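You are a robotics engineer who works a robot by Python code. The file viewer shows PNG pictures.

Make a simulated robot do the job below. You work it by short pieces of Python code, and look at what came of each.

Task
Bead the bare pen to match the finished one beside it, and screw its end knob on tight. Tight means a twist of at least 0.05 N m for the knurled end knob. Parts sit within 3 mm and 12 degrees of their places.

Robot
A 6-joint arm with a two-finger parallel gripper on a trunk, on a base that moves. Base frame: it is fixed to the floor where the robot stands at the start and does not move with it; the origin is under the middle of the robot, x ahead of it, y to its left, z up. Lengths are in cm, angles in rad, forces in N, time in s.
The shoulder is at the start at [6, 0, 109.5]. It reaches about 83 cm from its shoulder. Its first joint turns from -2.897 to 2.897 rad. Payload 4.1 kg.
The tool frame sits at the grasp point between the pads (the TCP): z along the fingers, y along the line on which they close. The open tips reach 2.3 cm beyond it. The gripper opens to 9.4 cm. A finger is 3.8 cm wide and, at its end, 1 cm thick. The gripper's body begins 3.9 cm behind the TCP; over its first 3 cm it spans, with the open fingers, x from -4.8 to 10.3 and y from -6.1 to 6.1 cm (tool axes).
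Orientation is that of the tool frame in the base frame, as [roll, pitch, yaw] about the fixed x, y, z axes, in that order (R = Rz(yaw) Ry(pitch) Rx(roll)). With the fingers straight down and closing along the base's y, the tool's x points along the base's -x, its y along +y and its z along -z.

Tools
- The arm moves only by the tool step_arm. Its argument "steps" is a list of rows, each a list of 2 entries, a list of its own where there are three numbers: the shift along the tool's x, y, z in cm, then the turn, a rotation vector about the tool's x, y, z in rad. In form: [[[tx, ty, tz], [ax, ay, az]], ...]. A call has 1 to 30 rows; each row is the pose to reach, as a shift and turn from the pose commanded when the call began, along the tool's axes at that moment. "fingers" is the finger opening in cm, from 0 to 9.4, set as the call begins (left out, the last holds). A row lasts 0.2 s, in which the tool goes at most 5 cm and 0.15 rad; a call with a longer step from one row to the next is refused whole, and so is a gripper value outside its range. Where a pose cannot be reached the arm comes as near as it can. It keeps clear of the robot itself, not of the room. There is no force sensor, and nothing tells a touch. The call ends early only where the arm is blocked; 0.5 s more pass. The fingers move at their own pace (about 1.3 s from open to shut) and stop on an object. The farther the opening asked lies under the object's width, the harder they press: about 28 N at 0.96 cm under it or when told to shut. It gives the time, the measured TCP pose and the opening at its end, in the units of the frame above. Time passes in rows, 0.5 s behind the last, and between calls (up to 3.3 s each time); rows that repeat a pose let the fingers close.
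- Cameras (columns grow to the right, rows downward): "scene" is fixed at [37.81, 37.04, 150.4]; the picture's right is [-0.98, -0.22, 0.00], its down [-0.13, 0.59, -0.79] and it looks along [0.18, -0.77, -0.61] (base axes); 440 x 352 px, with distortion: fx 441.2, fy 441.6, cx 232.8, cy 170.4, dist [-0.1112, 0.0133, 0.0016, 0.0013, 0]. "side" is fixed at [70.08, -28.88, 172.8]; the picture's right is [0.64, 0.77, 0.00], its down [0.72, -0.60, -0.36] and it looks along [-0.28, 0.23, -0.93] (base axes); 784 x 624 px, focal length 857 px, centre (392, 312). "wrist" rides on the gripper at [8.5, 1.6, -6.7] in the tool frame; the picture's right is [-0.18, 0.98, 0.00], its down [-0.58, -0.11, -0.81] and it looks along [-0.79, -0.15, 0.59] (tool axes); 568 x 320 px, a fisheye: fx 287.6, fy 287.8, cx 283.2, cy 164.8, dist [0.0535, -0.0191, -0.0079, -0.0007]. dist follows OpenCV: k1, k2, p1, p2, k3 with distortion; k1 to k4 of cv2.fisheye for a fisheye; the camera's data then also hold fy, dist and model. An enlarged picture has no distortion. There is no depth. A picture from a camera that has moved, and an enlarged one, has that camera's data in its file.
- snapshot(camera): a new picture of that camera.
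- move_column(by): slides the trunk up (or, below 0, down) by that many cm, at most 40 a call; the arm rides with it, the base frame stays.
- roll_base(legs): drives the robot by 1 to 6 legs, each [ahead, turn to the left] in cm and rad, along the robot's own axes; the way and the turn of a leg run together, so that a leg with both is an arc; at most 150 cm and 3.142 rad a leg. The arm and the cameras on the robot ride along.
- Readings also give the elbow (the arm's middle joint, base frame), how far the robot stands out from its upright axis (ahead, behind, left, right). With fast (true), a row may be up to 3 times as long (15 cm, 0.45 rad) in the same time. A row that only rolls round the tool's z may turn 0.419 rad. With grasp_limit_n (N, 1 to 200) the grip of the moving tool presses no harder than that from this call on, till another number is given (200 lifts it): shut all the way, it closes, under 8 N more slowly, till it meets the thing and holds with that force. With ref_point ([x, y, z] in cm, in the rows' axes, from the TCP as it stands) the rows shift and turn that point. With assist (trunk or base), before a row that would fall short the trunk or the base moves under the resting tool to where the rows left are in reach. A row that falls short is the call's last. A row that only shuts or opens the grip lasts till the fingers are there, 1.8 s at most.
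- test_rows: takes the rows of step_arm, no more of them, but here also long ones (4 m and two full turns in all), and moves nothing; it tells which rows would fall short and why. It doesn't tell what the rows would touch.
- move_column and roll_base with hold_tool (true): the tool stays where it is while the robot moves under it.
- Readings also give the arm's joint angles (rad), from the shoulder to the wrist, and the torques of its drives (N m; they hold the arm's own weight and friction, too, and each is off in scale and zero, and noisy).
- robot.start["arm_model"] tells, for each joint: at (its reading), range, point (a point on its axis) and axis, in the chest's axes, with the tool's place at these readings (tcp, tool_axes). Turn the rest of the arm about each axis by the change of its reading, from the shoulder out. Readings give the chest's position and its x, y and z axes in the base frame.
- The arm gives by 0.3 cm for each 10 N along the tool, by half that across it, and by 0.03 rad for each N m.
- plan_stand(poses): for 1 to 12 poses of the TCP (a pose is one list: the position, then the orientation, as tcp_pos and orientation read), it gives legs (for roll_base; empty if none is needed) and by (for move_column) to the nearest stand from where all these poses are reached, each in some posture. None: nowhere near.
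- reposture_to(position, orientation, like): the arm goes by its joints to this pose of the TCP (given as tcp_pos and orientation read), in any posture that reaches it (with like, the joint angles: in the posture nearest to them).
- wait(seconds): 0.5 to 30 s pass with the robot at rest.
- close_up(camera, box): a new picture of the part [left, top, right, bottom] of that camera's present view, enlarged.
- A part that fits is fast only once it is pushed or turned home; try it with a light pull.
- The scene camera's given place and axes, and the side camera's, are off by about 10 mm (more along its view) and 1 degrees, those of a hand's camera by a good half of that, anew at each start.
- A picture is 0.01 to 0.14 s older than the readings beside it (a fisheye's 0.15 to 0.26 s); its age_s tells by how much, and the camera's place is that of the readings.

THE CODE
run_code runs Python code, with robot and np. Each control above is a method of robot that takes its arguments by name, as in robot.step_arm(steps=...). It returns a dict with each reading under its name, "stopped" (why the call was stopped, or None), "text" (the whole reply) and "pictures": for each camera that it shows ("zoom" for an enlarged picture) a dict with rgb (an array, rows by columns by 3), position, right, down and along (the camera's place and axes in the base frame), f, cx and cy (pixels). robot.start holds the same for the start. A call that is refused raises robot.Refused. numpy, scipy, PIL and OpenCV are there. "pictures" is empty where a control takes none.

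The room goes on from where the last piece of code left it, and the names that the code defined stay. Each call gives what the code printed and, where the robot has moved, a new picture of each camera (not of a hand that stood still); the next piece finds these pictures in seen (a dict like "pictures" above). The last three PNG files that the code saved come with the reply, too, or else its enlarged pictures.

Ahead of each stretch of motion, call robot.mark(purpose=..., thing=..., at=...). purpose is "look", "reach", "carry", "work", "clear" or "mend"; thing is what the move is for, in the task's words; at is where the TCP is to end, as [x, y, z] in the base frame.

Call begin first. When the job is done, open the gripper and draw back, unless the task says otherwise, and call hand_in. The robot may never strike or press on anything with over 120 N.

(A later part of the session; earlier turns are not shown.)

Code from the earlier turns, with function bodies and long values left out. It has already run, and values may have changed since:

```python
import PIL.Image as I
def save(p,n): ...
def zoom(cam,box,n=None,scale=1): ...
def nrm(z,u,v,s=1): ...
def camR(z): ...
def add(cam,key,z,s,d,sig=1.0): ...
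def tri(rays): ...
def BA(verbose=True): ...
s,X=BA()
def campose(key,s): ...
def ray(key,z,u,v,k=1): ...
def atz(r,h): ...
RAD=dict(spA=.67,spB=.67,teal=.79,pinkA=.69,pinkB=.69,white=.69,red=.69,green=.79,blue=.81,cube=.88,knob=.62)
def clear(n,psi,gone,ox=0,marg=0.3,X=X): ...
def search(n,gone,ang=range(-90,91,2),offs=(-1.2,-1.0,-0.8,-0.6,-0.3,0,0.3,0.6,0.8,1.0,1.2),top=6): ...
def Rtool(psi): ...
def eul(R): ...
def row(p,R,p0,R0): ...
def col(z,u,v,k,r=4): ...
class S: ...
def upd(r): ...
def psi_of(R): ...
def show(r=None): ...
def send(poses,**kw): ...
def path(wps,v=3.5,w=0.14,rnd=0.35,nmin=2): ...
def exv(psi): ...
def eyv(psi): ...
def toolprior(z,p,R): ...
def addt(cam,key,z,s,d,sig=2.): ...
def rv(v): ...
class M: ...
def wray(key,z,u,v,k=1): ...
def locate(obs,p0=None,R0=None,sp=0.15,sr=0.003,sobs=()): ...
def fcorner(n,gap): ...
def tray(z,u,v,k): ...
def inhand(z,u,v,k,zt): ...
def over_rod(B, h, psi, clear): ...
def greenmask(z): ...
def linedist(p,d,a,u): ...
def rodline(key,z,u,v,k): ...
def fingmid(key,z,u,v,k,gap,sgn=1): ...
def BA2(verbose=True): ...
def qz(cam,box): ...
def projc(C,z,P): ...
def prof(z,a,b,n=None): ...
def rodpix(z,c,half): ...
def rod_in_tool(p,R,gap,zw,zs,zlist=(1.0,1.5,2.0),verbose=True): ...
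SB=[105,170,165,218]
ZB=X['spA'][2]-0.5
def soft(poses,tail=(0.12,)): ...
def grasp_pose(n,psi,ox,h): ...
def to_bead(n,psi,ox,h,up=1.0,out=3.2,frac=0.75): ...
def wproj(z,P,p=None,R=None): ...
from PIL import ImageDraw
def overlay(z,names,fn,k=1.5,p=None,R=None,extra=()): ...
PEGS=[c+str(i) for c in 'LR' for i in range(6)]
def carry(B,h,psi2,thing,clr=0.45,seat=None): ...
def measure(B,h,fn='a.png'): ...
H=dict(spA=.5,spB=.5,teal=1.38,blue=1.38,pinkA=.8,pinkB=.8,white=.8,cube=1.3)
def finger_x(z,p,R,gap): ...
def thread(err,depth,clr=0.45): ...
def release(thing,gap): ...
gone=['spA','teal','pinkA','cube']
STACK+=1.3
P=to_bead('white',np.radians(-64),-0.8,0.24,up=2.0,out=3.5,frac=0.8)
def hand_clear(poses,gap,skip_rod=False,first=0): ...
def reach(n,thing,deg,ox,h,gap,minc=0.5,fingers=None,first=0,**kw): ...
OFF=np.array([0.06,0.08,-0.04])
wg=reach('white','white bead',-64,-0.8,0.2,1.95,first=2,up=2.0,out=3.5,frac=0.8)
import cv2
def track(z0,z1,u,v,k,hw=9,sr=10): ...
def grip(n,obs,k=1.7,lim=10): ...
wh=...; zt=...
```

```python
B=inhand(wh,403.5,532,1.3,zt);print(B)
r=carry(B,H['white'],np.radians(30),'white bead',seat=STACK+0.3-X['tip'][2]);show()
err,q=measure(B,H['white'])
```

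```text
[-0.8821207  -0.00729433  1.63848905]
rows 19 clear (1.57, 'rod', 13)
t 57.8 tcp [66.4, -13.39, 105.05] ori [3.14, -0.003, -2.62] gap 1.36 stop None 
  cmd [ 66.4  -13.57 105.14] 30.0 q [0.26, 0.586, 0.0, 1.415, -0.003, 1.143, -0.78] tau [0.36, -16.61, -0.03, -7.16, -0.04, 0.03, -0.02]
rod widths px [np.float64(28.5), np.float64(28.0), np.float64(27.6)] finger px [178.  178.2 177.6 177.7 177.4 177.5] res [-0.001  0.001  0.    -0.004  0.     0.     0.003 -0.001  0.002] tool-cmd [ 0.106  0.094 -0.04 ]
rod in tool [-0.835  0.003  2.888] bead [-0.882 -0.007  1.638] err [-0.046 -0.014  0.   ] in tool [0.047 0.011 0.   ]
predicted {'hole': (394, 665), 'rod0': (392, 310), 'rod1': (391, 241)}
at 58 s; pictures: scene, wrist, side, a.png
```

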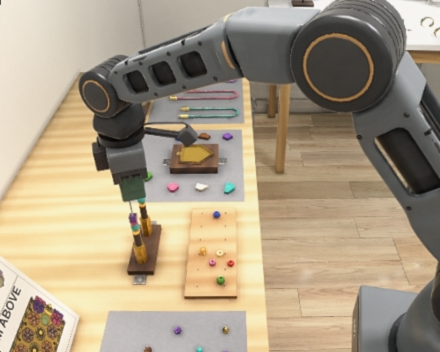

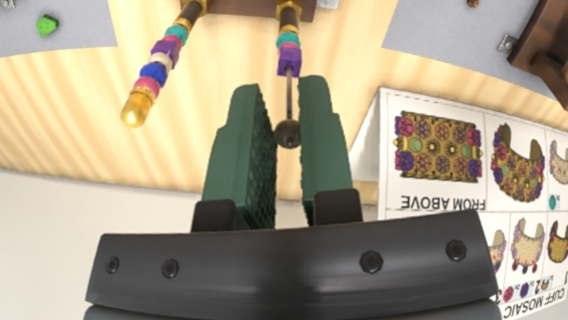

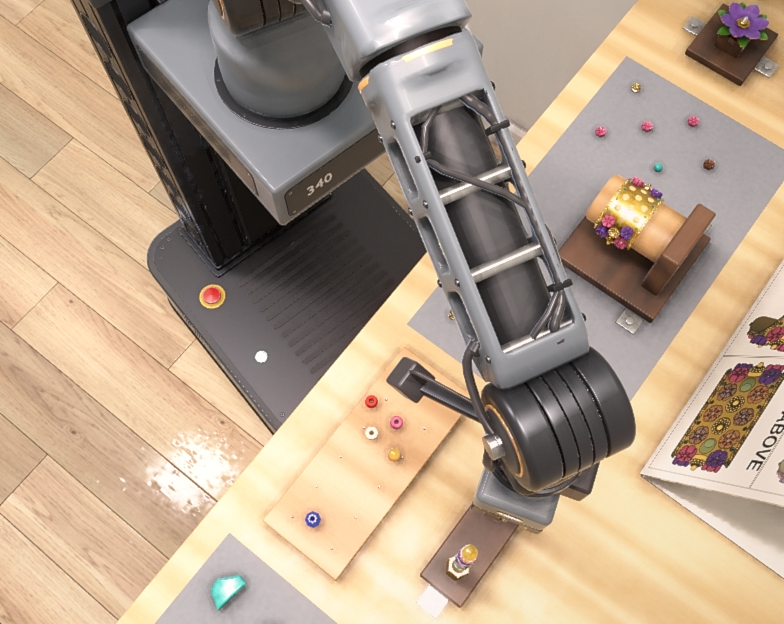

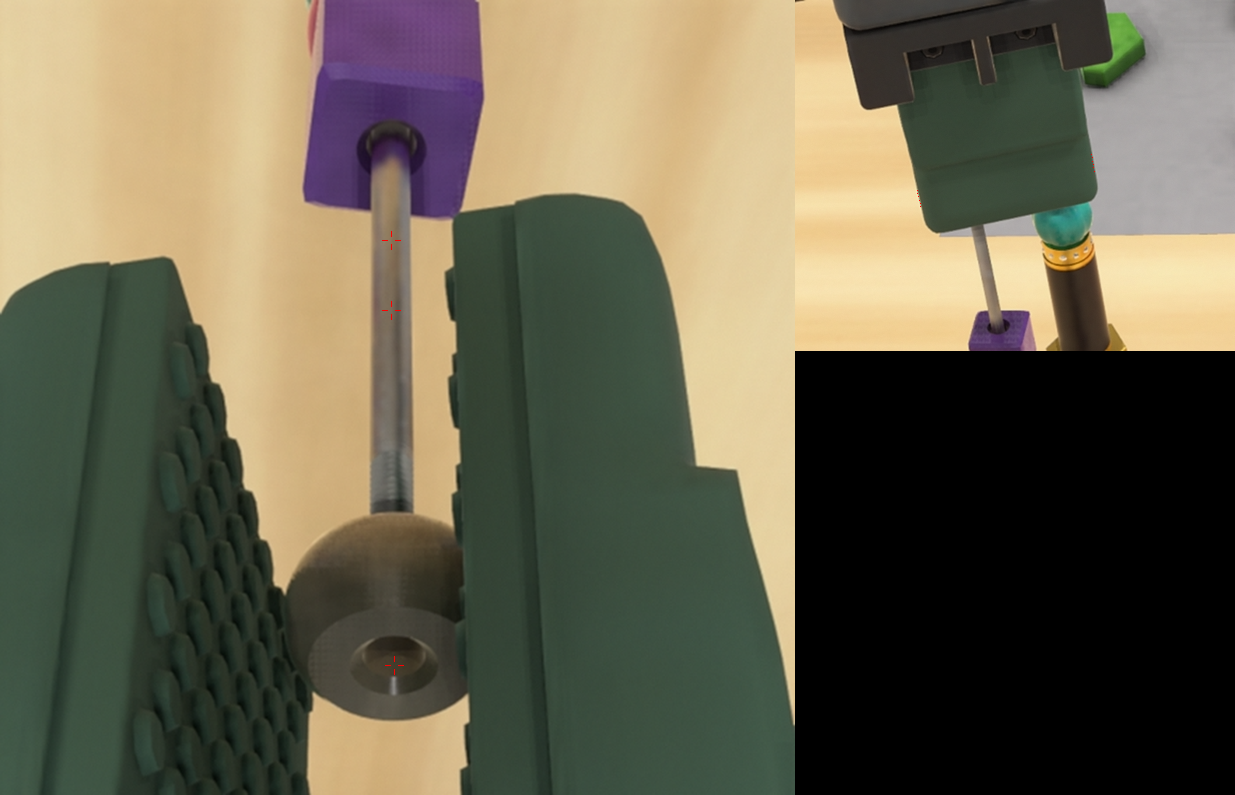

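```python
r=thread(err,X['tip'][2]-(STACK+0.35));show()
wt=zoom('wrist',[225,50,355,220],'a.png',1.0)
gone=['spA','teal','pinkA','cube','white']
for dg in (31,34,37,76): print(dg,[(ox,round(clear('blue',np.radians(dg),gone,ox)[0],2)) for ox in (-.8,-.4,0,.4,.8,1.0)])
```

```text
t 60.2 tcp [66.44, -13.69, 100.87] ori [3.14, -0.003, -2.62] gap 1.36 stop None 
  cmd [ 66.35 -13.59 100.91] 30.0 q [0.264, 0.637, 0.0, 1.459, -0.003, 1.047, -0.784] tau [0.46, -17.78, 0.05, -7.19, -0.05, 0.12, -0.07]
a.png 3.17 times; it has an f, cx and cy of its own (568, 568, 3) 911.3 260.0 387.8
31 [(-0.8, np.float64(0.24)), (-0.4, np.float64(0.24)), (0, np.float64(0.28)), (0.4, np.float64(0.24)), (0.8, np.float64(-0.11)), (1.0, np.float64(-0.11))]
34 [(-0.8, np.float64(0.35)), (-0.4, np.float64(0.35)), (0, np.float64(0.38)), (0.4, np.float64(0.13)), (0.8, np.float64(-0.11)), (1.0, np.float64(-0.11))]
37 [(-0.8, np.float64(0.46)), (-0.4, np.float64(0.46)), (0, np.float64(0.43)), (0.4, np.float64(0.06)), (0.8, np.float64(-0.0)), (1.0, np.float64(-0.0))]
76 [(-0.8, np.float64(-0.11)), (-0.4, np.float64(-0.11)), (0, np.float64(-0.11)), (0.4, np.float64(0.11)), (0.8, np.float64(0.51)), (1.0, np.float64(0.68))]
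at 60 s; pictures: scene, wrist, side, a.png
```

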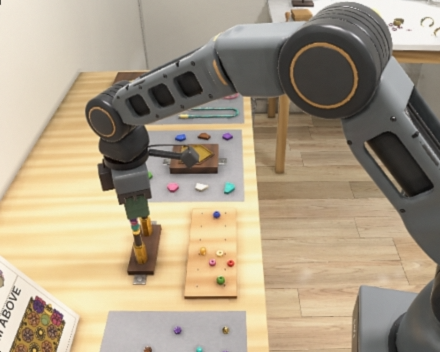

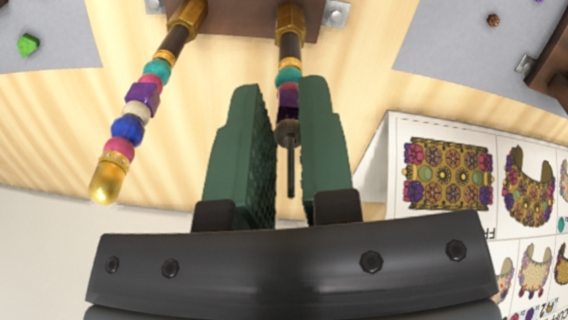

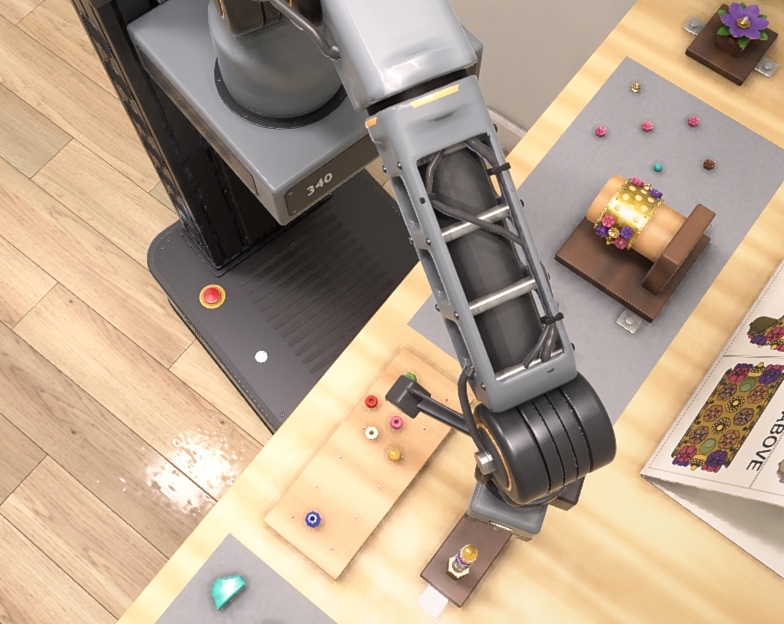

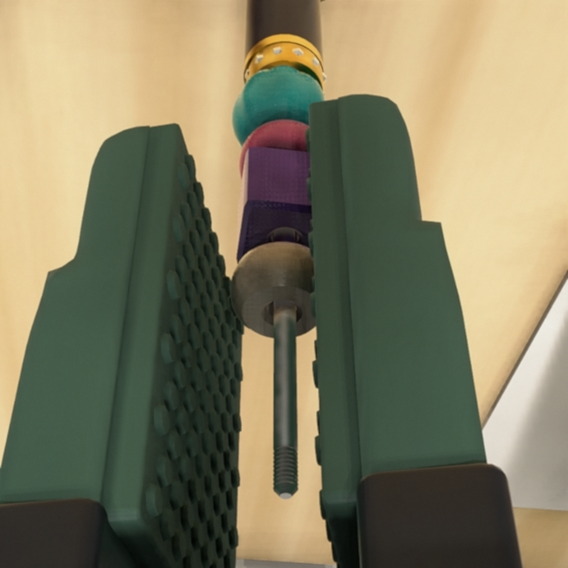

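```python
STACK+=0.8
OFF=np.array([0.06,0.08,-0.08])
P=to_bead('blue',np.radians(33),0,0.3,up=1.5,out=3.2,frac=0.8);print(len(P),hand_clear(P,2.15,first=2))
release('white bead',2.15)
wg=reach('blue','blue bead',33,0.0,0.3,2.15,first=2,up=1.5,out=3.2,frac=0.8)
```

```text
15 (0.95, 'rod', 2)
rows 15 pens (0.95, 'rod', 2) board (np.float64(0.34957050994144956), 'R0') first rows [array([0.  , 0.  , 0.46]), array([-0.54, -0.31,  1.49]), array([-2.47, -1.59,  1.47])]
t 64.0 tcp [56.25, -27.92, 88.49] ori [-3.139, 0.004, -2.57] gap 2.16 stop None 
  cmd [ 56.21 -27.96  88.56] 33.0 q [0.607, 0.77, 0.0, 1.662, 0.003, 0.709, -1.183] tau [-0.18, -17.39, -0.01, -5.14, -0.06, 0.02, 0.0]
predicted {'blue': (463, 567), 'L0': (353, 655), 'R0': (401, 363), 'L1': (610, 685), 'R1': (749, 417), 'L2': (851, 712)}
at 64 s; pictures: scene, wrist, side, a.png
```

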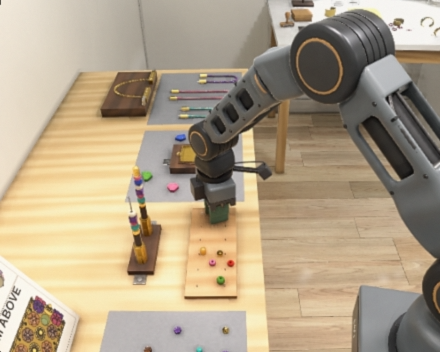

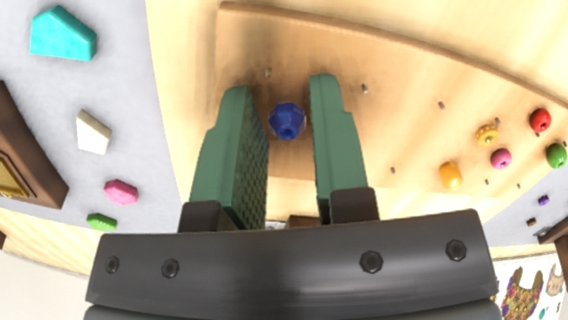

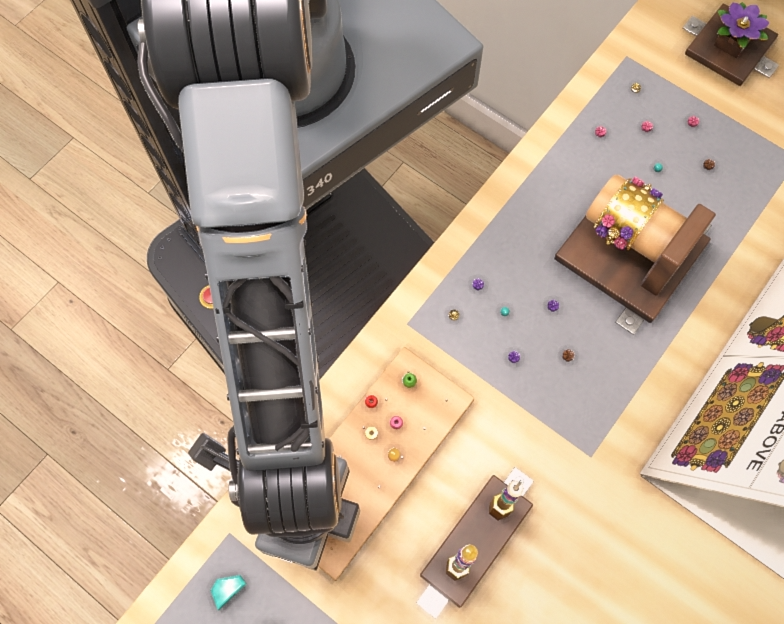

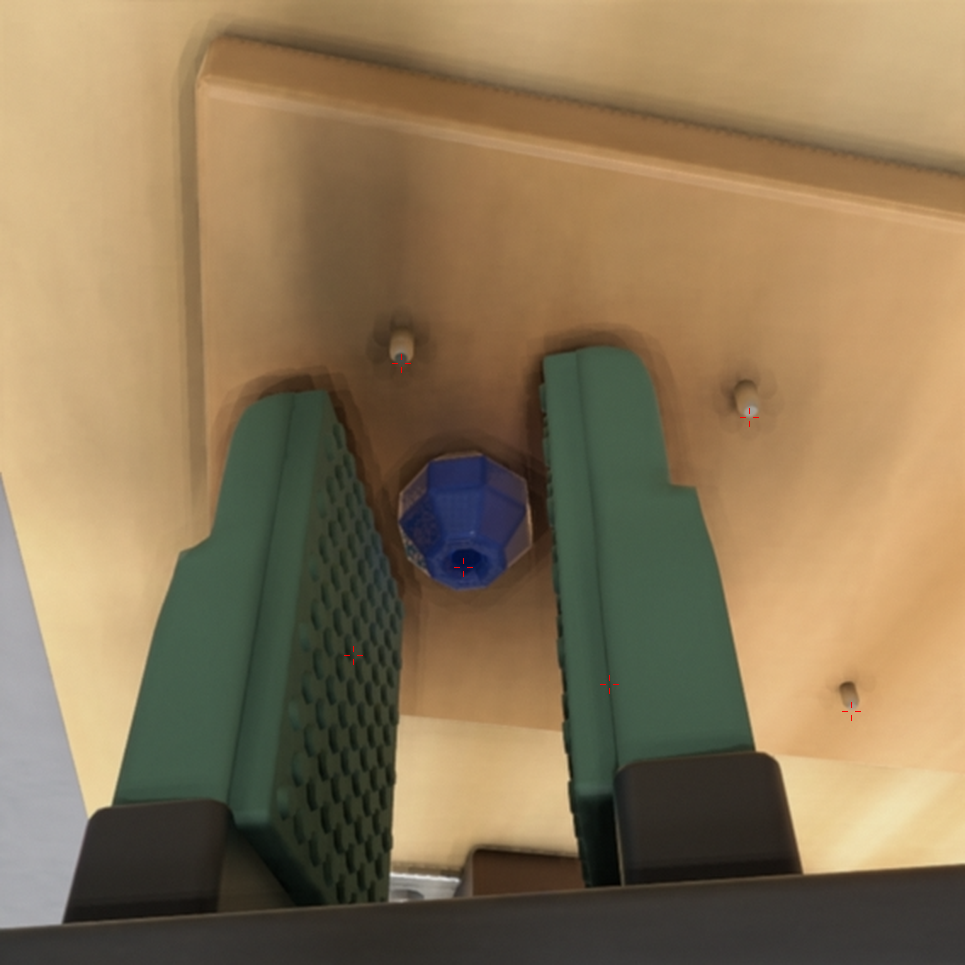

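```python
pg,Rg,zt,wh=grip('blue',dict(R0=(401,358),R1=(751,412),L2=(852,705),blue=(465,564)))
```

```text
tool [ 56.304 -27.881  88.518] minus cmd [ 0.097  0.079 -0.041] rot [ 0.0025 -0.001  -0.0011] res [ 0.5  0.2 -0.5 -0.2  0.2  1.2 -0.2 -0.8]
tips above board 0.339 bead in tool [0.033 0.019 1.274]
t 65.3 tcp [56.25, -27.9, 88.48] ori [-3.139, 0.004, -2.57] gap 1.49 stop None 
  cmd [ 56.21 -27.96  88.56] 33.0 q [0.607, 0.77, 0.0, 1.662, 0.003, 0.709, -1.183] tau [0.28, -16.9, 0.12, -5.43, -0.07, 0.11, -0.05]
{'R0': (401.56666666666666, 365.93333333333334), 'R1': (753.8333333333334, 419.3666666666667), 'L2': (854.2666666666667, 711.8)}
tool [ 56.289 -27.902  88.425] minus cmd [ 0.083  0.058 -0.133] rot [ 0.0003 -0.0003 -0.0003] res [ 0.7 -0.2 -0.8 -0.4 -0.   0.5]
after closing, bead (if unmoved) in tool [0.01  0.029 1.182]
predicted {'L0': (157, 667), 'L1': (684, 726), 'R0': (255, 70), 'blue': (384, 488)}
at 65 s; pictures: scene, wrist, side, a.png
```

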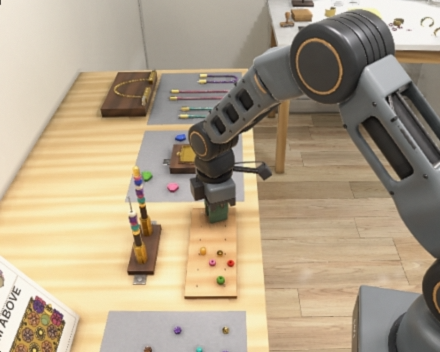

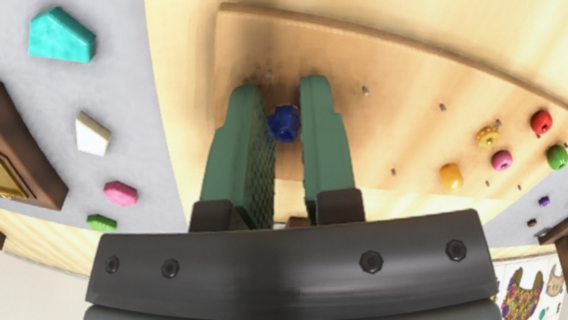

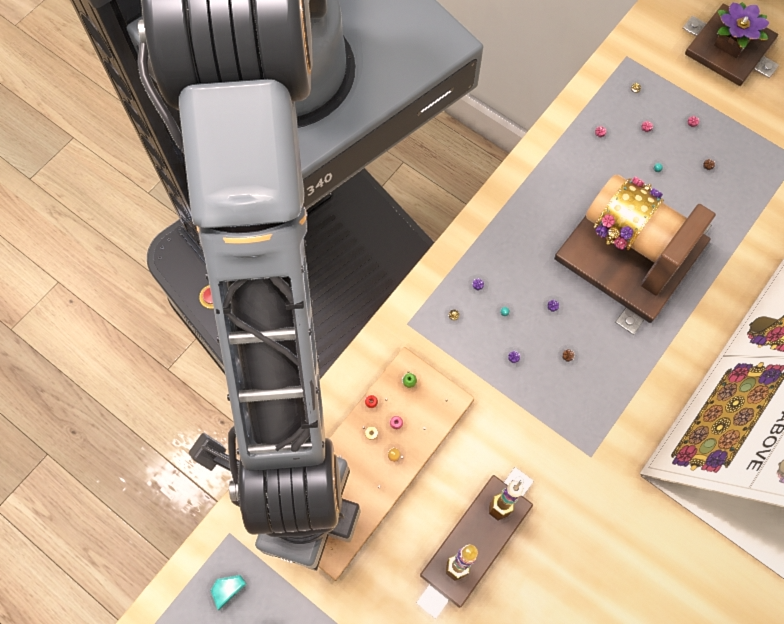

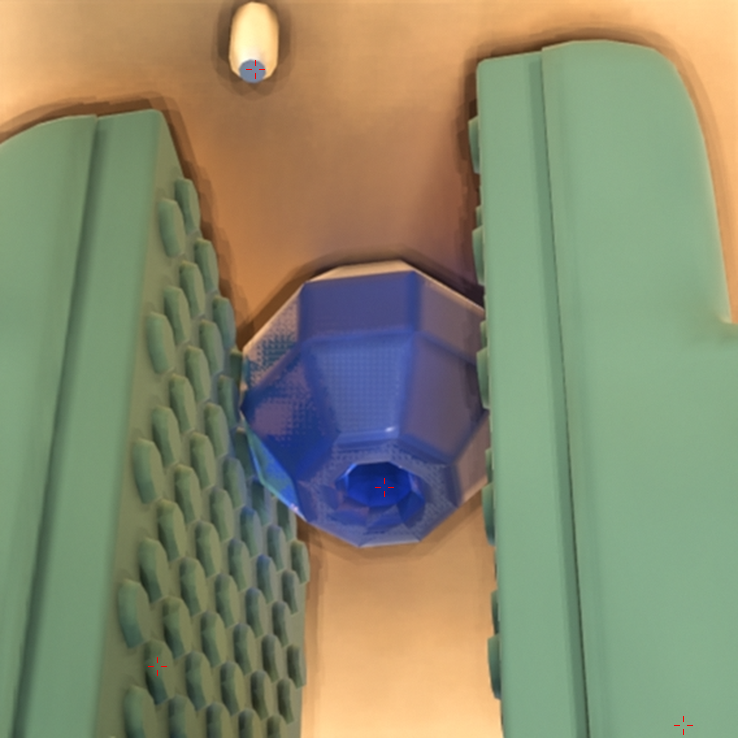

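```python
B=inhand(wh,377,495,1.3,zt);print(B)
def measure(B,h,fn='a.png',z0=5.0,dz=(0,.4,.8)):
    R=Rtool(S.cpsi);p=S.cp+OFF
    zw=qz('wrist',[250,50,330,160]);zs=qz('scene',SB)
    zt=(R.T@(X['tip']-p))[2]
    q,rp,E=rod_in_tool(p,R,S.gap,zw,zs,zlist=[z0-zt+d for d in dz])
    err=X['tip']-(q+R@B);err[2]=0
    print('rod in tool',(R.T@(X['tip']-q)).round(3),'bead',B.round(3),'err',err.round(3),'in tool',(R.T@err).round(3))
    overlay(zw,[],fn,k=1.2,p=q,R=R,extra=[('hole',q+R@B)]+[('rod%d'%i,X['tip']-[0,0,z0-zt+d]) for i,d in enumerate((dz[0],dz[-1]))])
    im=I.open(fn);s2=I.fromarray(zs['rgb']);d=ImageDraw.Draw(s2)
    for u,v in E.reshape(-1,2): d.point([u-.5,v-.5],fill=(255,0,0))
    o=I.new('RGB',(im.width+s2.width,im.height));o.paste(im,(0,0));o.paste(s2,(im.width,0));o.save(fn)
    return err,q
r=carry(B,H['blue'],np.radians(35),'blue bead',seat=STACK+0.3-X['tip'][2]);show()
err,q=measure(B,H['blue'],z0=4.1,dz=(0,.3,.6))
```

```text
[-0.04181278 -0.0206225   1.18161787]
rows 16 clear (1.69, 'rod', 10)
t 69.0 tcp [67.2, -13.19, 105.26] ori [-3.139, 0.002, -2.53] gap 1.49 stop None 
  cmd [ 67.12 -13.14 105.3 ] 35.0 q [0.251, 0.599, 0.0, 1.388, -0.002, 1.152, -0.862] tau [-0.03, -17.8, 0.0, -7.02, -0.05, 0.12, 0.0]
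rod widths px [np.float64(31.0), np.float64(30.3), np.float64(29.8)] finger px [177.5 177.6 177.1 176.7 176.7 176.8] res [-0.003  0.001  0.002  0.001  0.004 -0.001 -0.003  0.001 -0.002] tool-cmd [ 0.056  0.059 -0.08 ]
rod in tool [-0.057 -0.005  3.012] bead [-0.042 -0.021  1.182] err [0.004 0.021 0.   ] in tool [-0.015  0.015  0.   ]
predicted {'hole': (316, 540), 'rod0': (319, 261), 'rod1': (319, 212)}
at 69 s; pictures: scene, wrist, side, a.png
```

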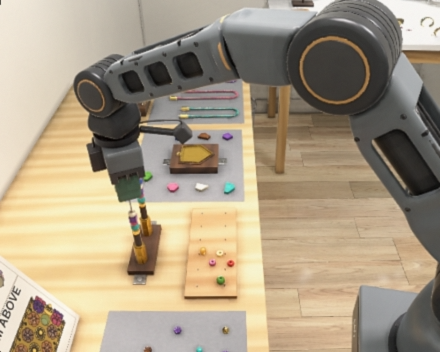

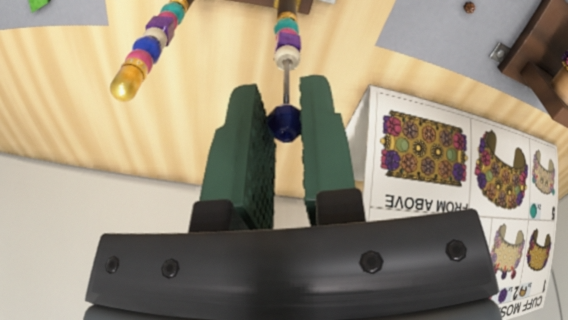

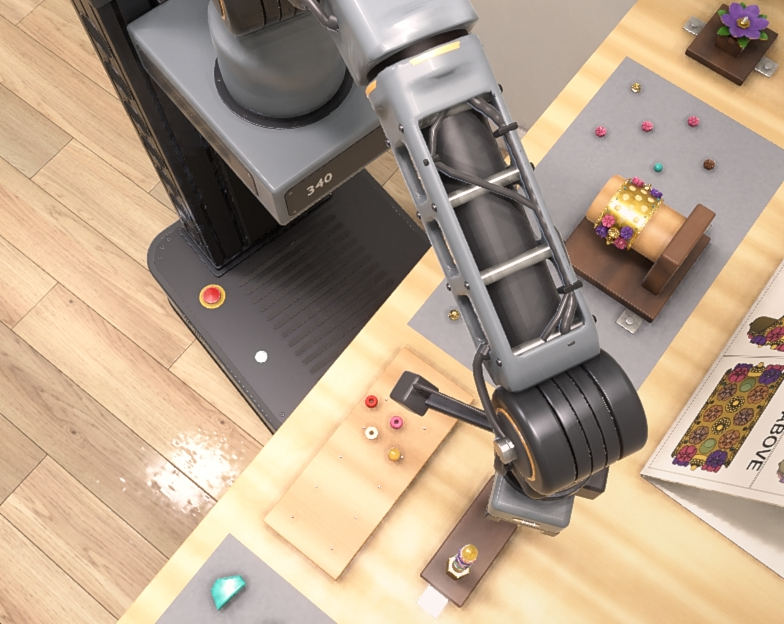

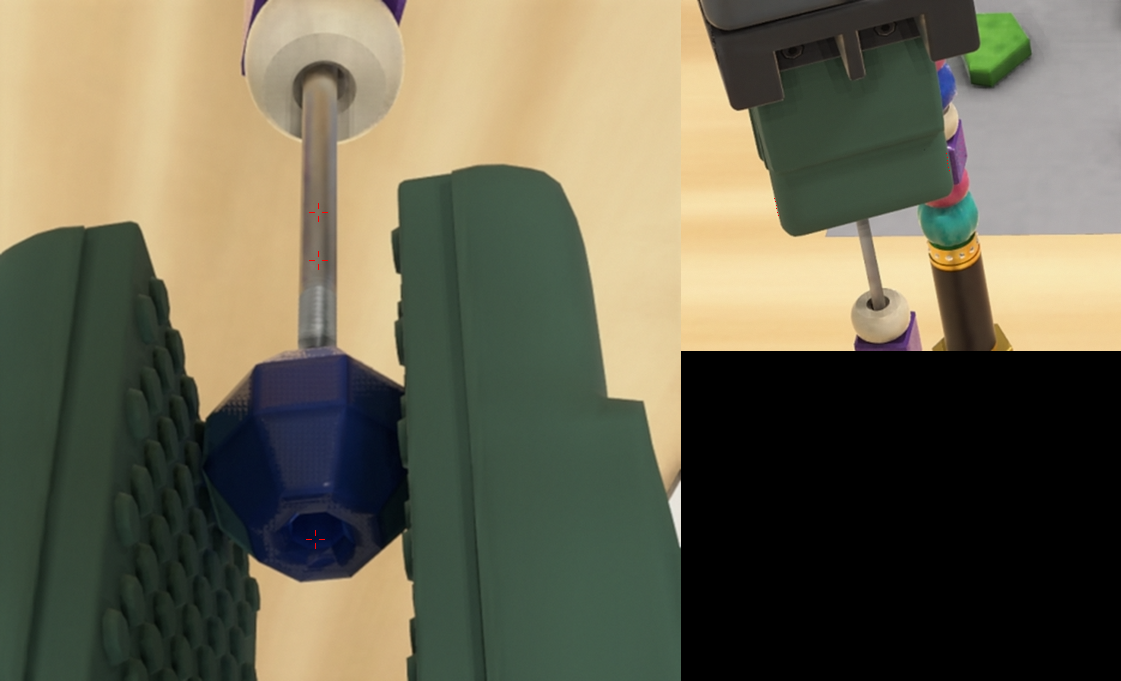

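```python
r=thread(err,X['tip'][2]-(STACK+0.25));show()
wt=zoom('wrist',[225,50,355,220],'a.png',1.0)
gone=['spA','teal','pinkA','cube','white','blue']
search('pinkB',gone,ang=range(-30,90,1),offs=(-.6,-.3,0,.3,.6,.8,1.0,1.1))
search('spB',gone+['pinkB'],ang=range(-30,90,1),offs=(-1.1,-.6,-.3,0,.3,.6,.8,1.0,1.1))
```

```text
t 71.3 tcp [67.07, -12.92, 101.67] ori [-3.139, 0.002, -2.53] gap 1.49 stop None 
  cmd [ 67.13 -13.12 101.77] 35.0 q [0.248, 0.637, 0.0, 1.435, -0.002, 1.065, -0.86] tau [0.56, -17.37, -0.03, -6.94, -0.07, 0.08, -0.02]
a.png 3.17 times; it has an f, cx and cy of its own (568, 568, 3) 911.3 260.0 387.8
pinkB ox-0.6 a-8 0.08spB | ox-0.3 a74 0.14spB | ox0.0 a74 0.37spB | ox0.3 a52 0.31spB | ox0.6 a47 0.35R4 | ox0.8 a38 0.41R4 | ox1.0 a40 0.46L4 | ox1.1 a40 0.46L4
spB ox-1.1 a24 0.28R3 | ox-0.6 a24 0.28R3 | ox-0.3 a24 0.28R3 | ox0.0 a24 0.28R3 | ox0.3 a23 0.26red | ox0.6 a6 0.31knob | ox0.8 a6 0.16knob | ox1.0 a6 0.03knob | ox1.1 a6 -0.01knob
at 71 s; pictures: scene, wrist, side, a.png
```

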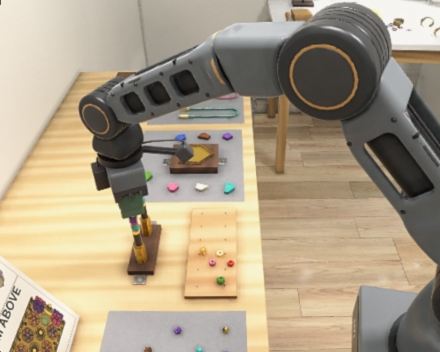

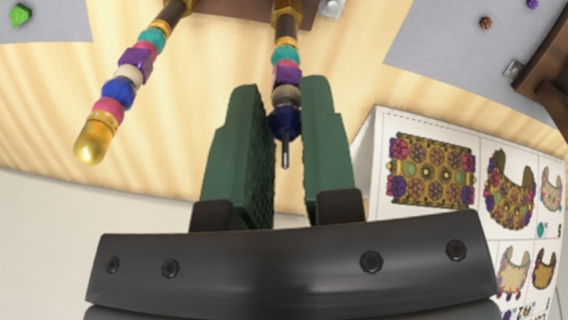

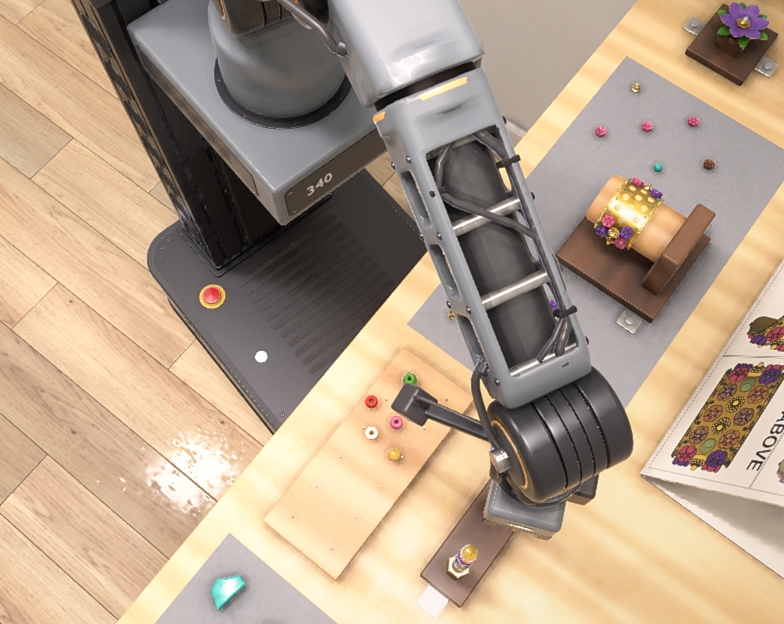

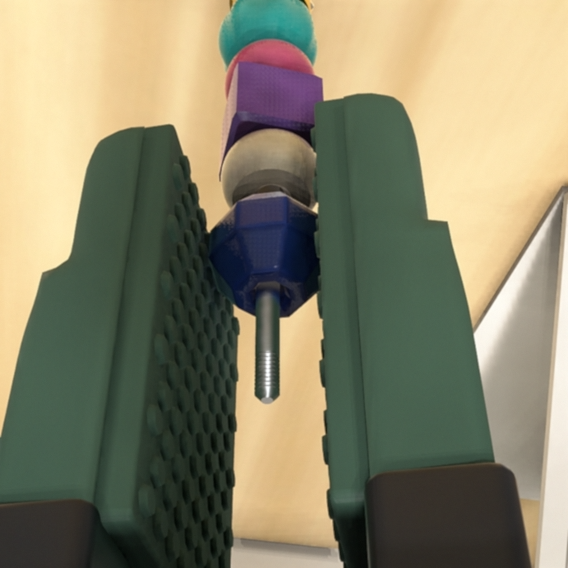

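```python
STACK+=1.38
OFF=np.array([0.06,0.08,-0.10])
release('blue bead',2.0)
wg=reach('pinkB','second pink bead',39,0.9,0.18,2.0,first=2,up=1.8,out=3.6,frac=0.8)
```

```text
rows 14 pens (0.81, 'rod', 2) board (np.float64(0.4672599068432395), 'L4') first rows [array([0.  , 0.  , 0.46]), array([-0.3 , -0.21,  1.69]), array([-2.18, -1.46,  1.77])]
t 75.0 tcp [54.57, -14.64, 88.38] ori [-3.139, -0.006, -2.464] gap 2.0 stop None 
  cmd [ 54.59 -14.76  88.46] 39.0 q [0.361, 0.609, 0.0, 1.986, -0.01, 0.548, -1.031] tau [0.35, -14.57, -0.1, -5.1, -0.07, 0.06, -0.03]
predicted {'spB': (242, 303), 'pinkB': (449, 481), 'red': (583, 185), 'green': (906, 499), 'L3': (205, 568), 'R3': (255, 194), 'L4': (492, 622), 'R4': (654, 303), 'L5': (745, 671)}
at 75 s; pictures: scene, wrist, side, a.png
```

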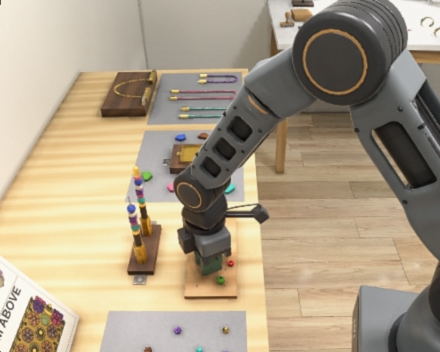

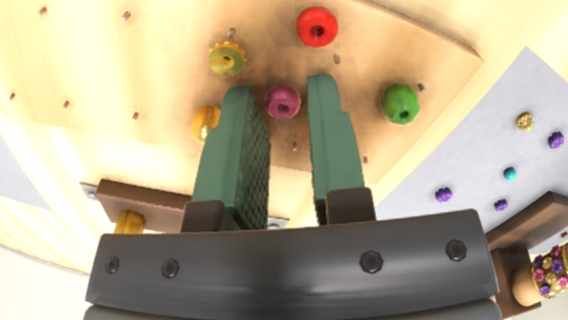

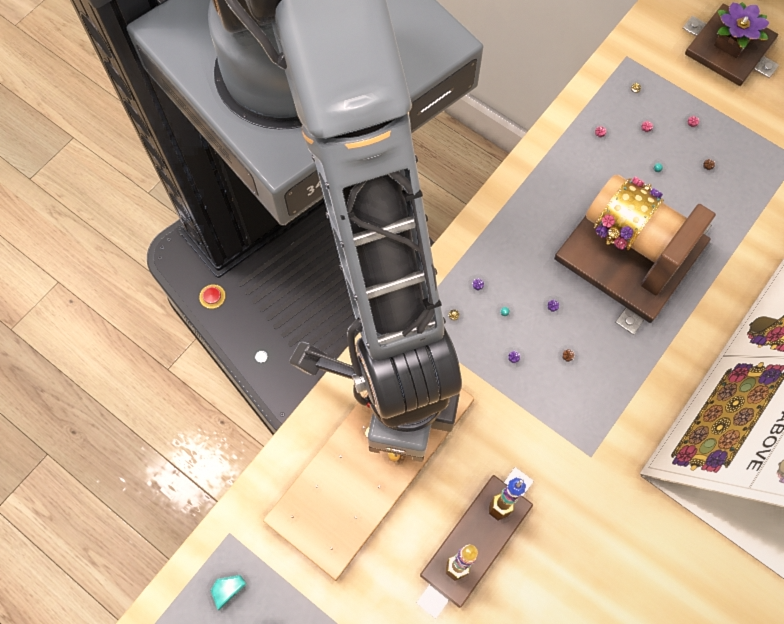

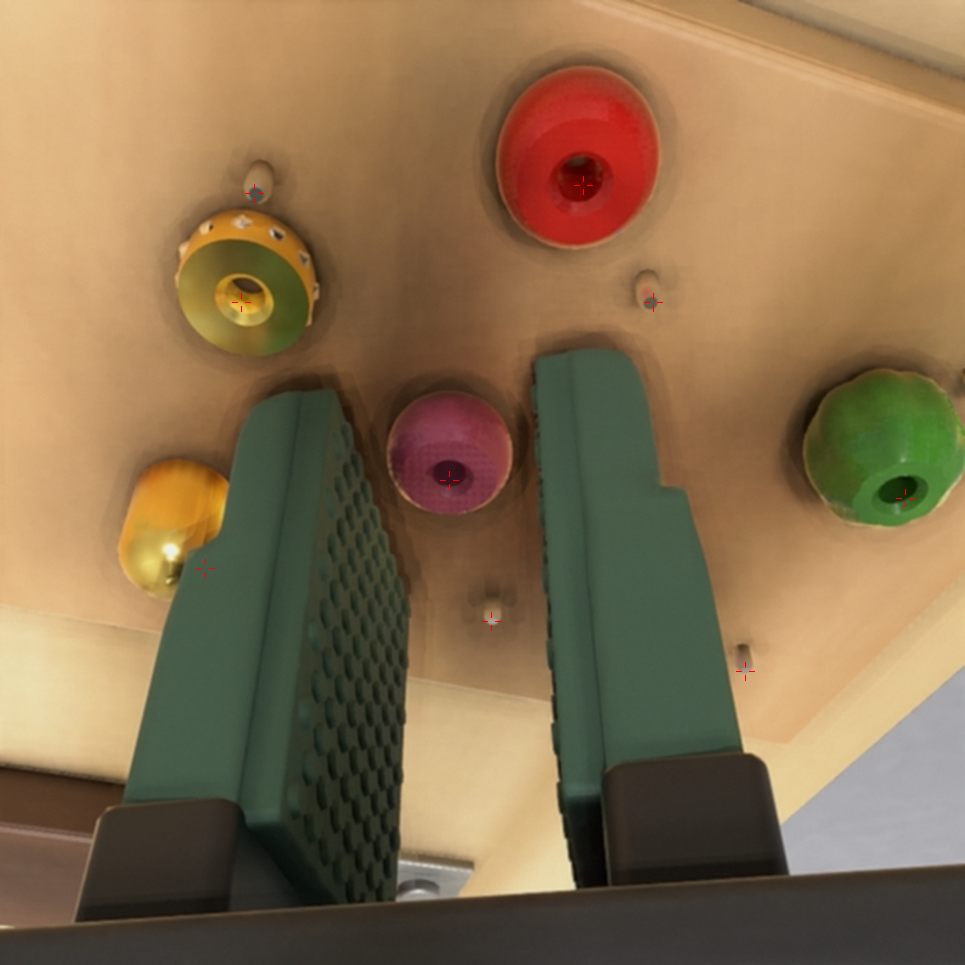

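```python
pg,Rg,zt,wh=grip('pinkB',dict(R3=(255,194),R4=(651,302),L4=(492,620),L5=(745,668),spB=(244,300),red=(581,183),green=(903,494),pinkB=(449,479)))
```

```text
tool [ 54.627 -14.69   88.431] minus cmd [ 0.035  0.065 -0.028] rot [ 0.0001  0.001  -0.0018] res [ 0.3 -0.6  0.4 -0.8 -0.  -0.4 -0.2  0.1 -0.6  0.8  0.2  0.5 -0.2  0.6
  0.1 -0.3]
tips above board 0.252 bead in tool [ 0.87  -0.007  1.757]
t 76.4 tcp [54.54, -14.64, 88.37] ori [-3.139, -0.006, -2.464] gap 1.33 stop None 
  cmd [ 54.59 -14.76  88.46] 39.0 q [0.363, 0.607, 0.0, 1.988, -0.01, 0.546, -1.031] tau [0.07, -14.23, -0.04, -5.03, -0.1, 0.18, -0.02]
{'R3': (251.03333333333333, 211.0), 'R4': (647.6, 318.43333333333334), 'L4': (489.1666666666667, 631.3333333333334), 'L5': (742.1666666666666, 678.7666666666667), 'spB': (240.6, 315.8666666666667), 'red': (577.6, 200.0), 'green': (899.6, 508.73333333333335)}
tool [ 54.532 -14.705  88.315] minus cmd [-0.06   0.05  -0.144] rot [-0.0002  0.0005 -0.    ] res [ 0.5 -0.7  0.3 -1.4  0.2 -0.5  0.1 -0.1 -0.6  0.6 -0.2  1.  -0.2  0.4]
after closing, bead (if unmoved) in tool [ 0.786 -0.055  1.641]
predicted {'L4': (433, 611), 'pinkB': (344, 328)}
at 76 s; pictures: scene, wrist, side, a.png
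```

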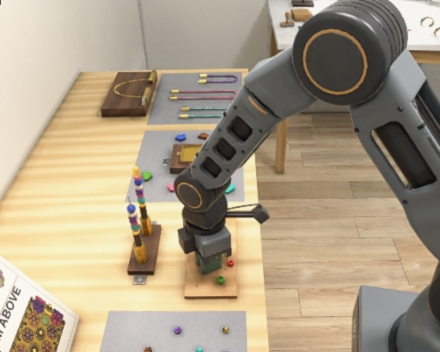

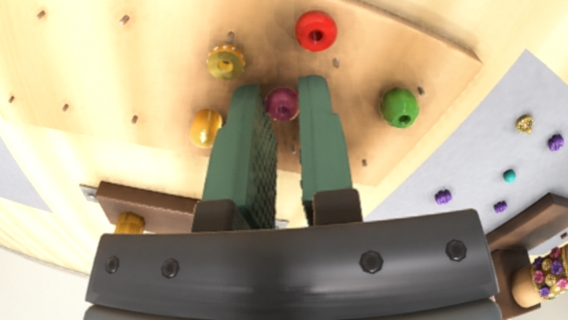

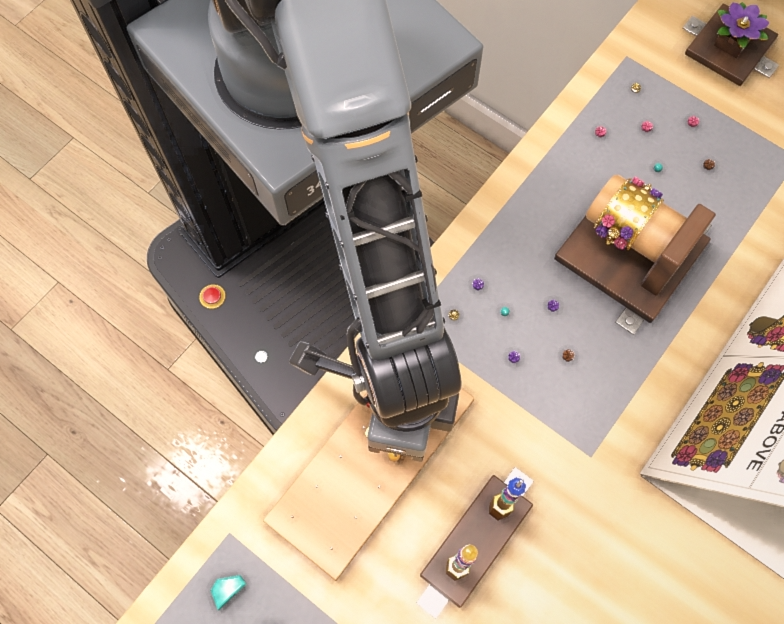

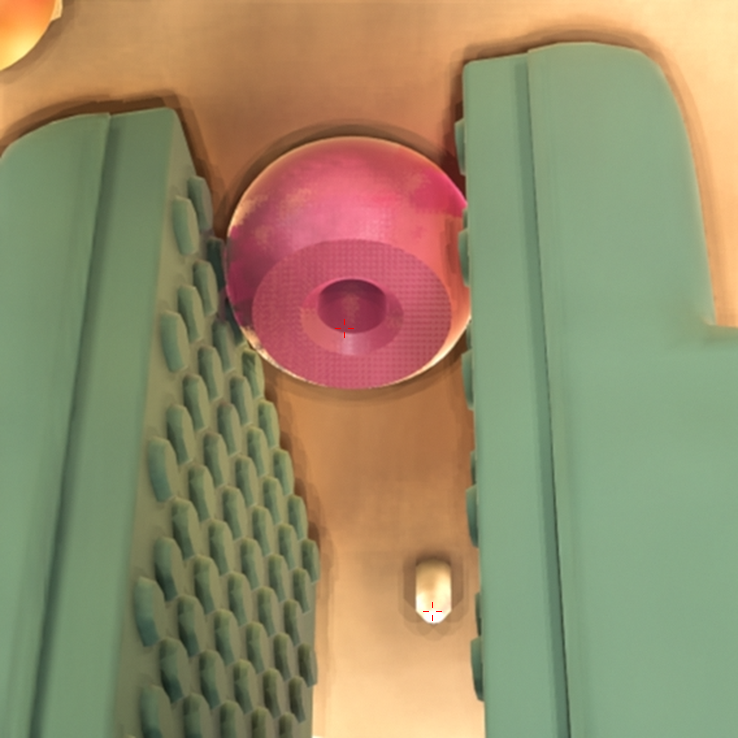

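```python
B=inhand(wh,352,316,1.3,zt);print(B)
OFF=np.array([0.06,0.08,-0.06])
r=carry(B,H['pinkB'],np.radians(33),'second pink bead',seat=STACK+0.25-X['tip'][2]);show()
err,q=measure(B,H['pinkB'],z0=3.65,dz=(0,.2,.4))
```

```text
[0.86454019 0.00217331 1.64125812]
rows 15 clear (1.56, 'rod', 9)
t 79.7 tcp [67.87, -12.57, 105.14] ori [-3.138, 0.002, -2.564] gap 1.33 stop None 
  cmd [ 67.89 -12.67 105.16] 33.0 q [0.237, 0.621, 0.0, 1.358, 0.0, 1.162, -0.815] tau [0.79, -16.93, -0.15, -7.13, -0.07, 0.01, -0.08]
rod widths px [np.float64(33.7), np.float64(33.2), np.float64(33.1)] finger px [180.3 180.2 180.  179.8 179.9 179.8] res [-0.001  0.     0.    -0.002  0.003  0.001  0.001 -0.002 -0.002] tool-cmd [ 0.088  0.127 -0.06 ]
rod in tool [ 0.914 -0.022  2.891] bead [0.865 0.002 1.641] err [-0.028 -0.047  0.   ] in tool [ 0.049 -0.024  0.   ]
predicted {'hole': (295, 392), 'rod0': (293, 193), 'rod1': (294, 159)}
at 80 s; pictures: scene, wrist, side, a.png
```

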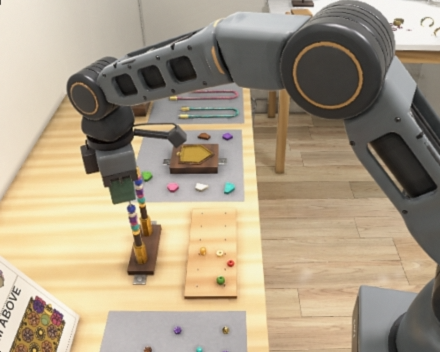

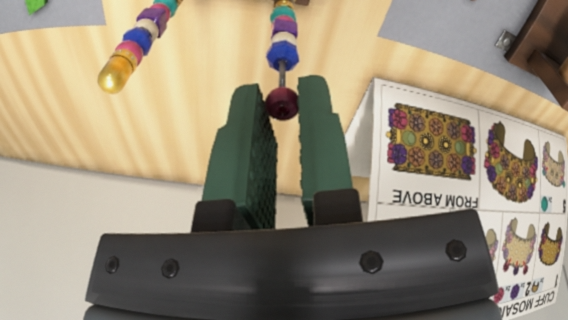

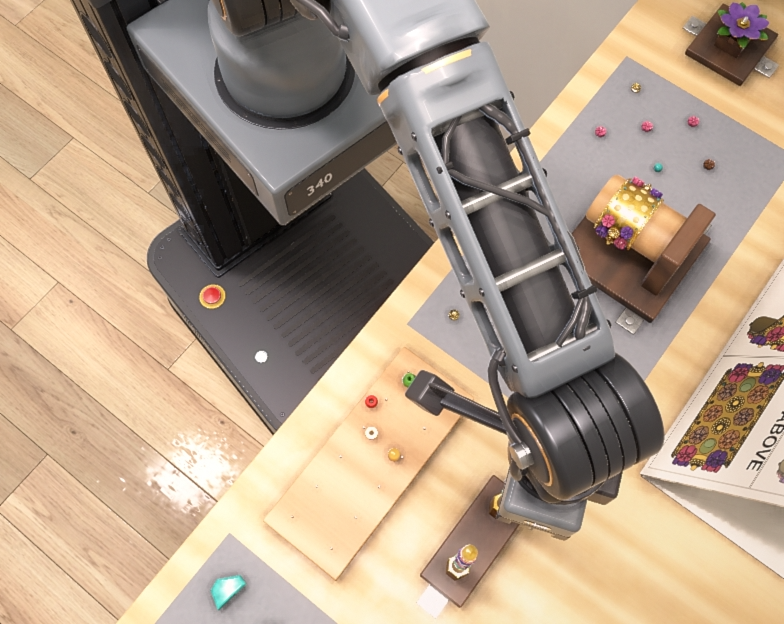

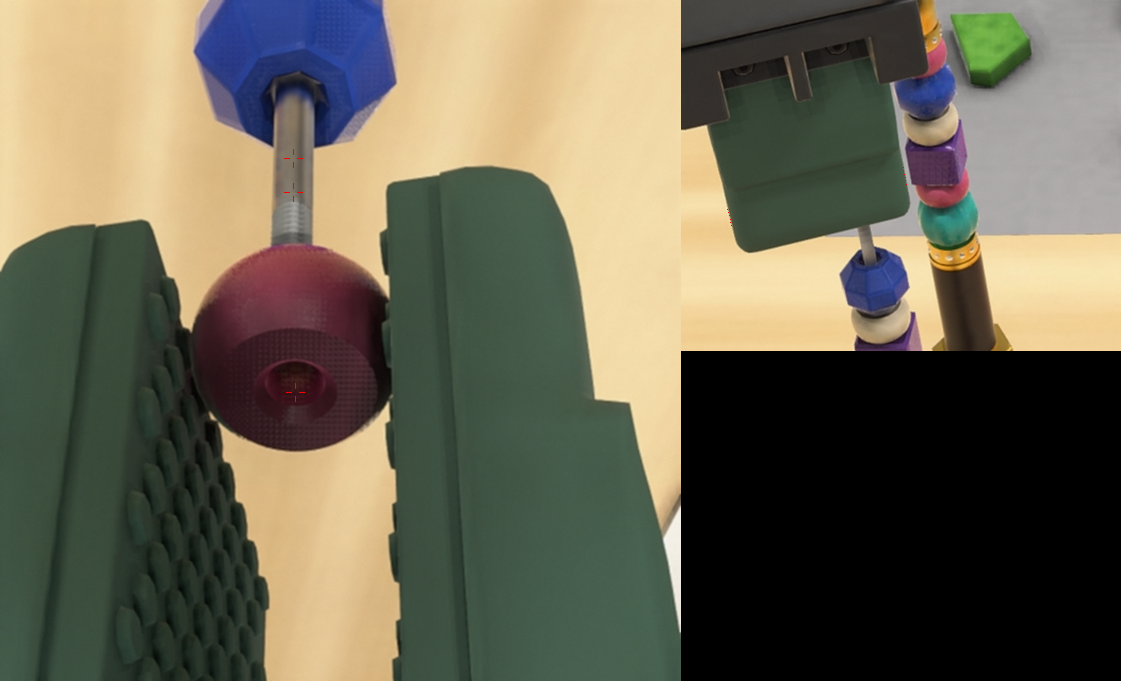

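```python
r=thread(err,X['tip'][2]-(STACK+0.22));show()
wt=zoom('wrist',[235,50,335,170],'a.png',1.0)
gone=['spA','teal','pinkA','cube','white','blue','pinkB']
for dg in (20,22,24,26):
    ex=exv(np.radians(dg));ey=eyv(np.radians(dg))
    print(dg,{m:(round((X[m]-X['spB'])@ex,2),round((X[m]-X['spB'])@ey,2)) for m in('R3','red','knob','R4','R2')})
```

```text
t 81.7 tcp [67.83, -12.84, 103.05] ori [-3.138, 0.002, -2.564] gap 1.33 stop None 
  cmd [ 67.87 -12.71 102.98] 33.0 q [0.241, 0.642, 0.0, 1.386, 0.0, 1.11, -0.819] tau [0.27, -17.2, 0.03, -6.87, -0.04, 0.03, -0.05]
a.png 4.49 times; it has an f, cx and cy of its own (568, 568, 3) 1290.7 275.2 544.1
20 {'R3': (np.float64(1.01), np.float64(0.11)), 'red': (np.float64(1.74), np.float64(2.84)), 'knob': (np.float64(-3.15), np.float64(-0.8)), 'R4': (np.float64(0.53), np.float64(3.87)), 'R2': (np.float64(1.49), np.float64(-3.66))}
22 {'R3': (np.float64(1.01), np.float64(0.15)), 'red': (np.float64(1.64), np.float64(2.9)), 'knob': (np.float64(-3.12), np.float64(-0.91)), 'R4': (np.float64(0.39), np.float64(3.89)), 'R2': (np.float64(1.62), np.float64(-3.6))}
24 {'R3': (np.float64(1.0), np.float64(0.18)), 'red': (np.float64(1.54), np.float64(2.95)), 'knob': (np.float64(-3.08), np.float64(-1.02)), 'R4': (np.float64(0.26), np.float64(3.9)), 'R2': (np.float64(1.74), np.float64(-3.54))}
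26 {'R3': (np.float64(1.0), np.float64(0.22)), 'red': (np.float64(1.43), np.float64(3.0)), 'knob': (np.float64(-3.04), np.float64(-1.13)), 'R4': (np.float64(0.12), np.float64(3.91)), 'R2': (np.float64(1.87), np.float64(-3.48))}
at 82 s; pictures: scene, wrist, side, a.png
```

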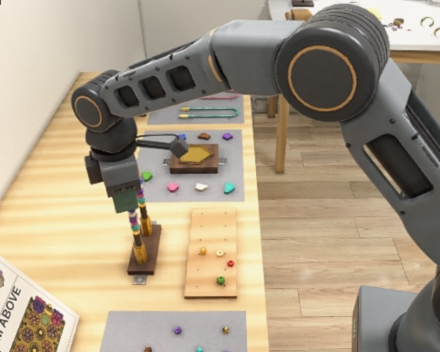

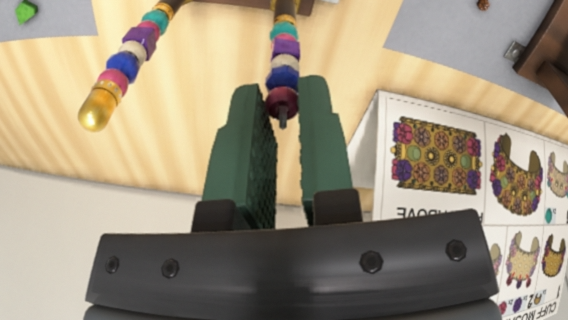

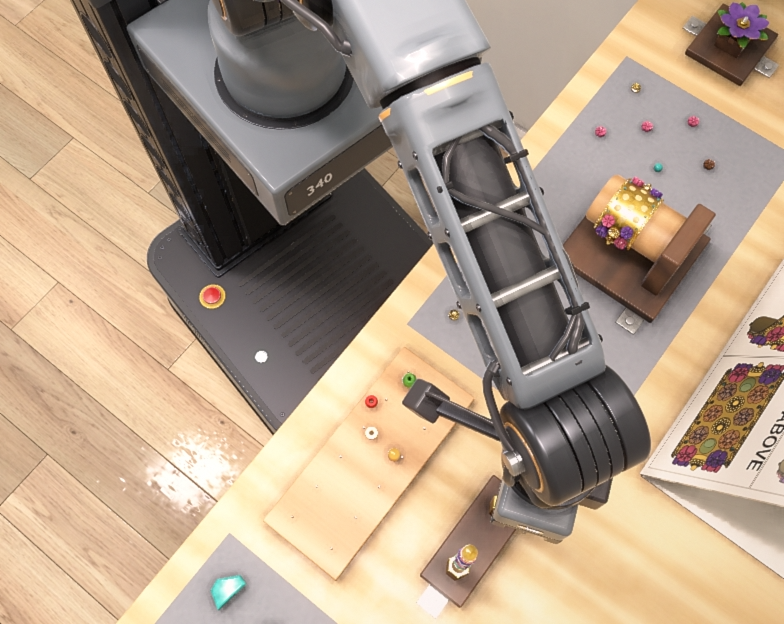

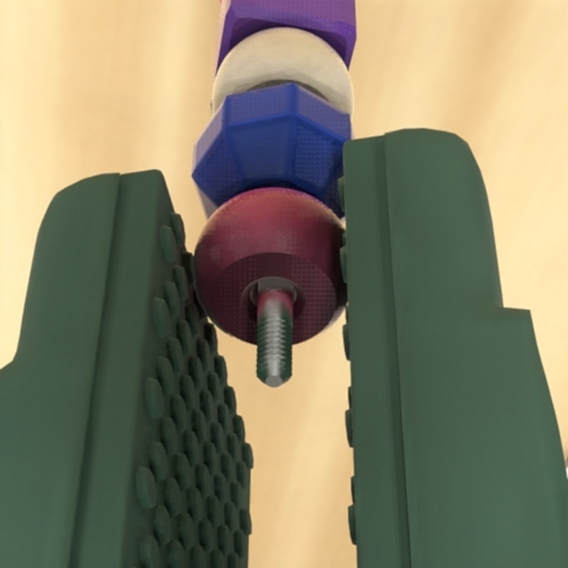

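```python
STACK+=0.8
OFF=np.array([0.02,0.07,-0.13])
release('second pink bead',1.87)
wg=reach('spB','second gold spacer bead',26,0.0,0.12,1.87,first=2,up=1.8,out=4.2,frac=0.8)
```

```text
rows 15 pens (0.8, 'rod', 2) board (np.float64(0.2435151705374135), 'R3') first rows [array([0.  , 0.  , 0.46]), array([-0.31, -0.2 ,  1.69]), array([-2.22, -1.43,  1.79])]
t 85.6 tcp [53.13, -18.0, 88.49] ori [3.14, 0.001, -2.683] gap 1.81 stop None 
  cmd [ 53.15 -17.97  88.43] 26.0 q [0.45, 0.607, 0.0, 1.988, 0.002, 0.548, -0.911] tau [0.41, -14.53, 0.09, -4.29, -0.06, 0.04, -0.08]
predicted {'spB': (464, 524), 'red': (737, 407), 'L2': (189, 700), 'R2': (117, 434), 'L3': (446, 709), 'R3': (467, 450), 'L4': (696, 718), 'R4': (809, 465), 'L5': (942, 727)}
at 86 s; pictures: scene, wrist, side, a.png
```

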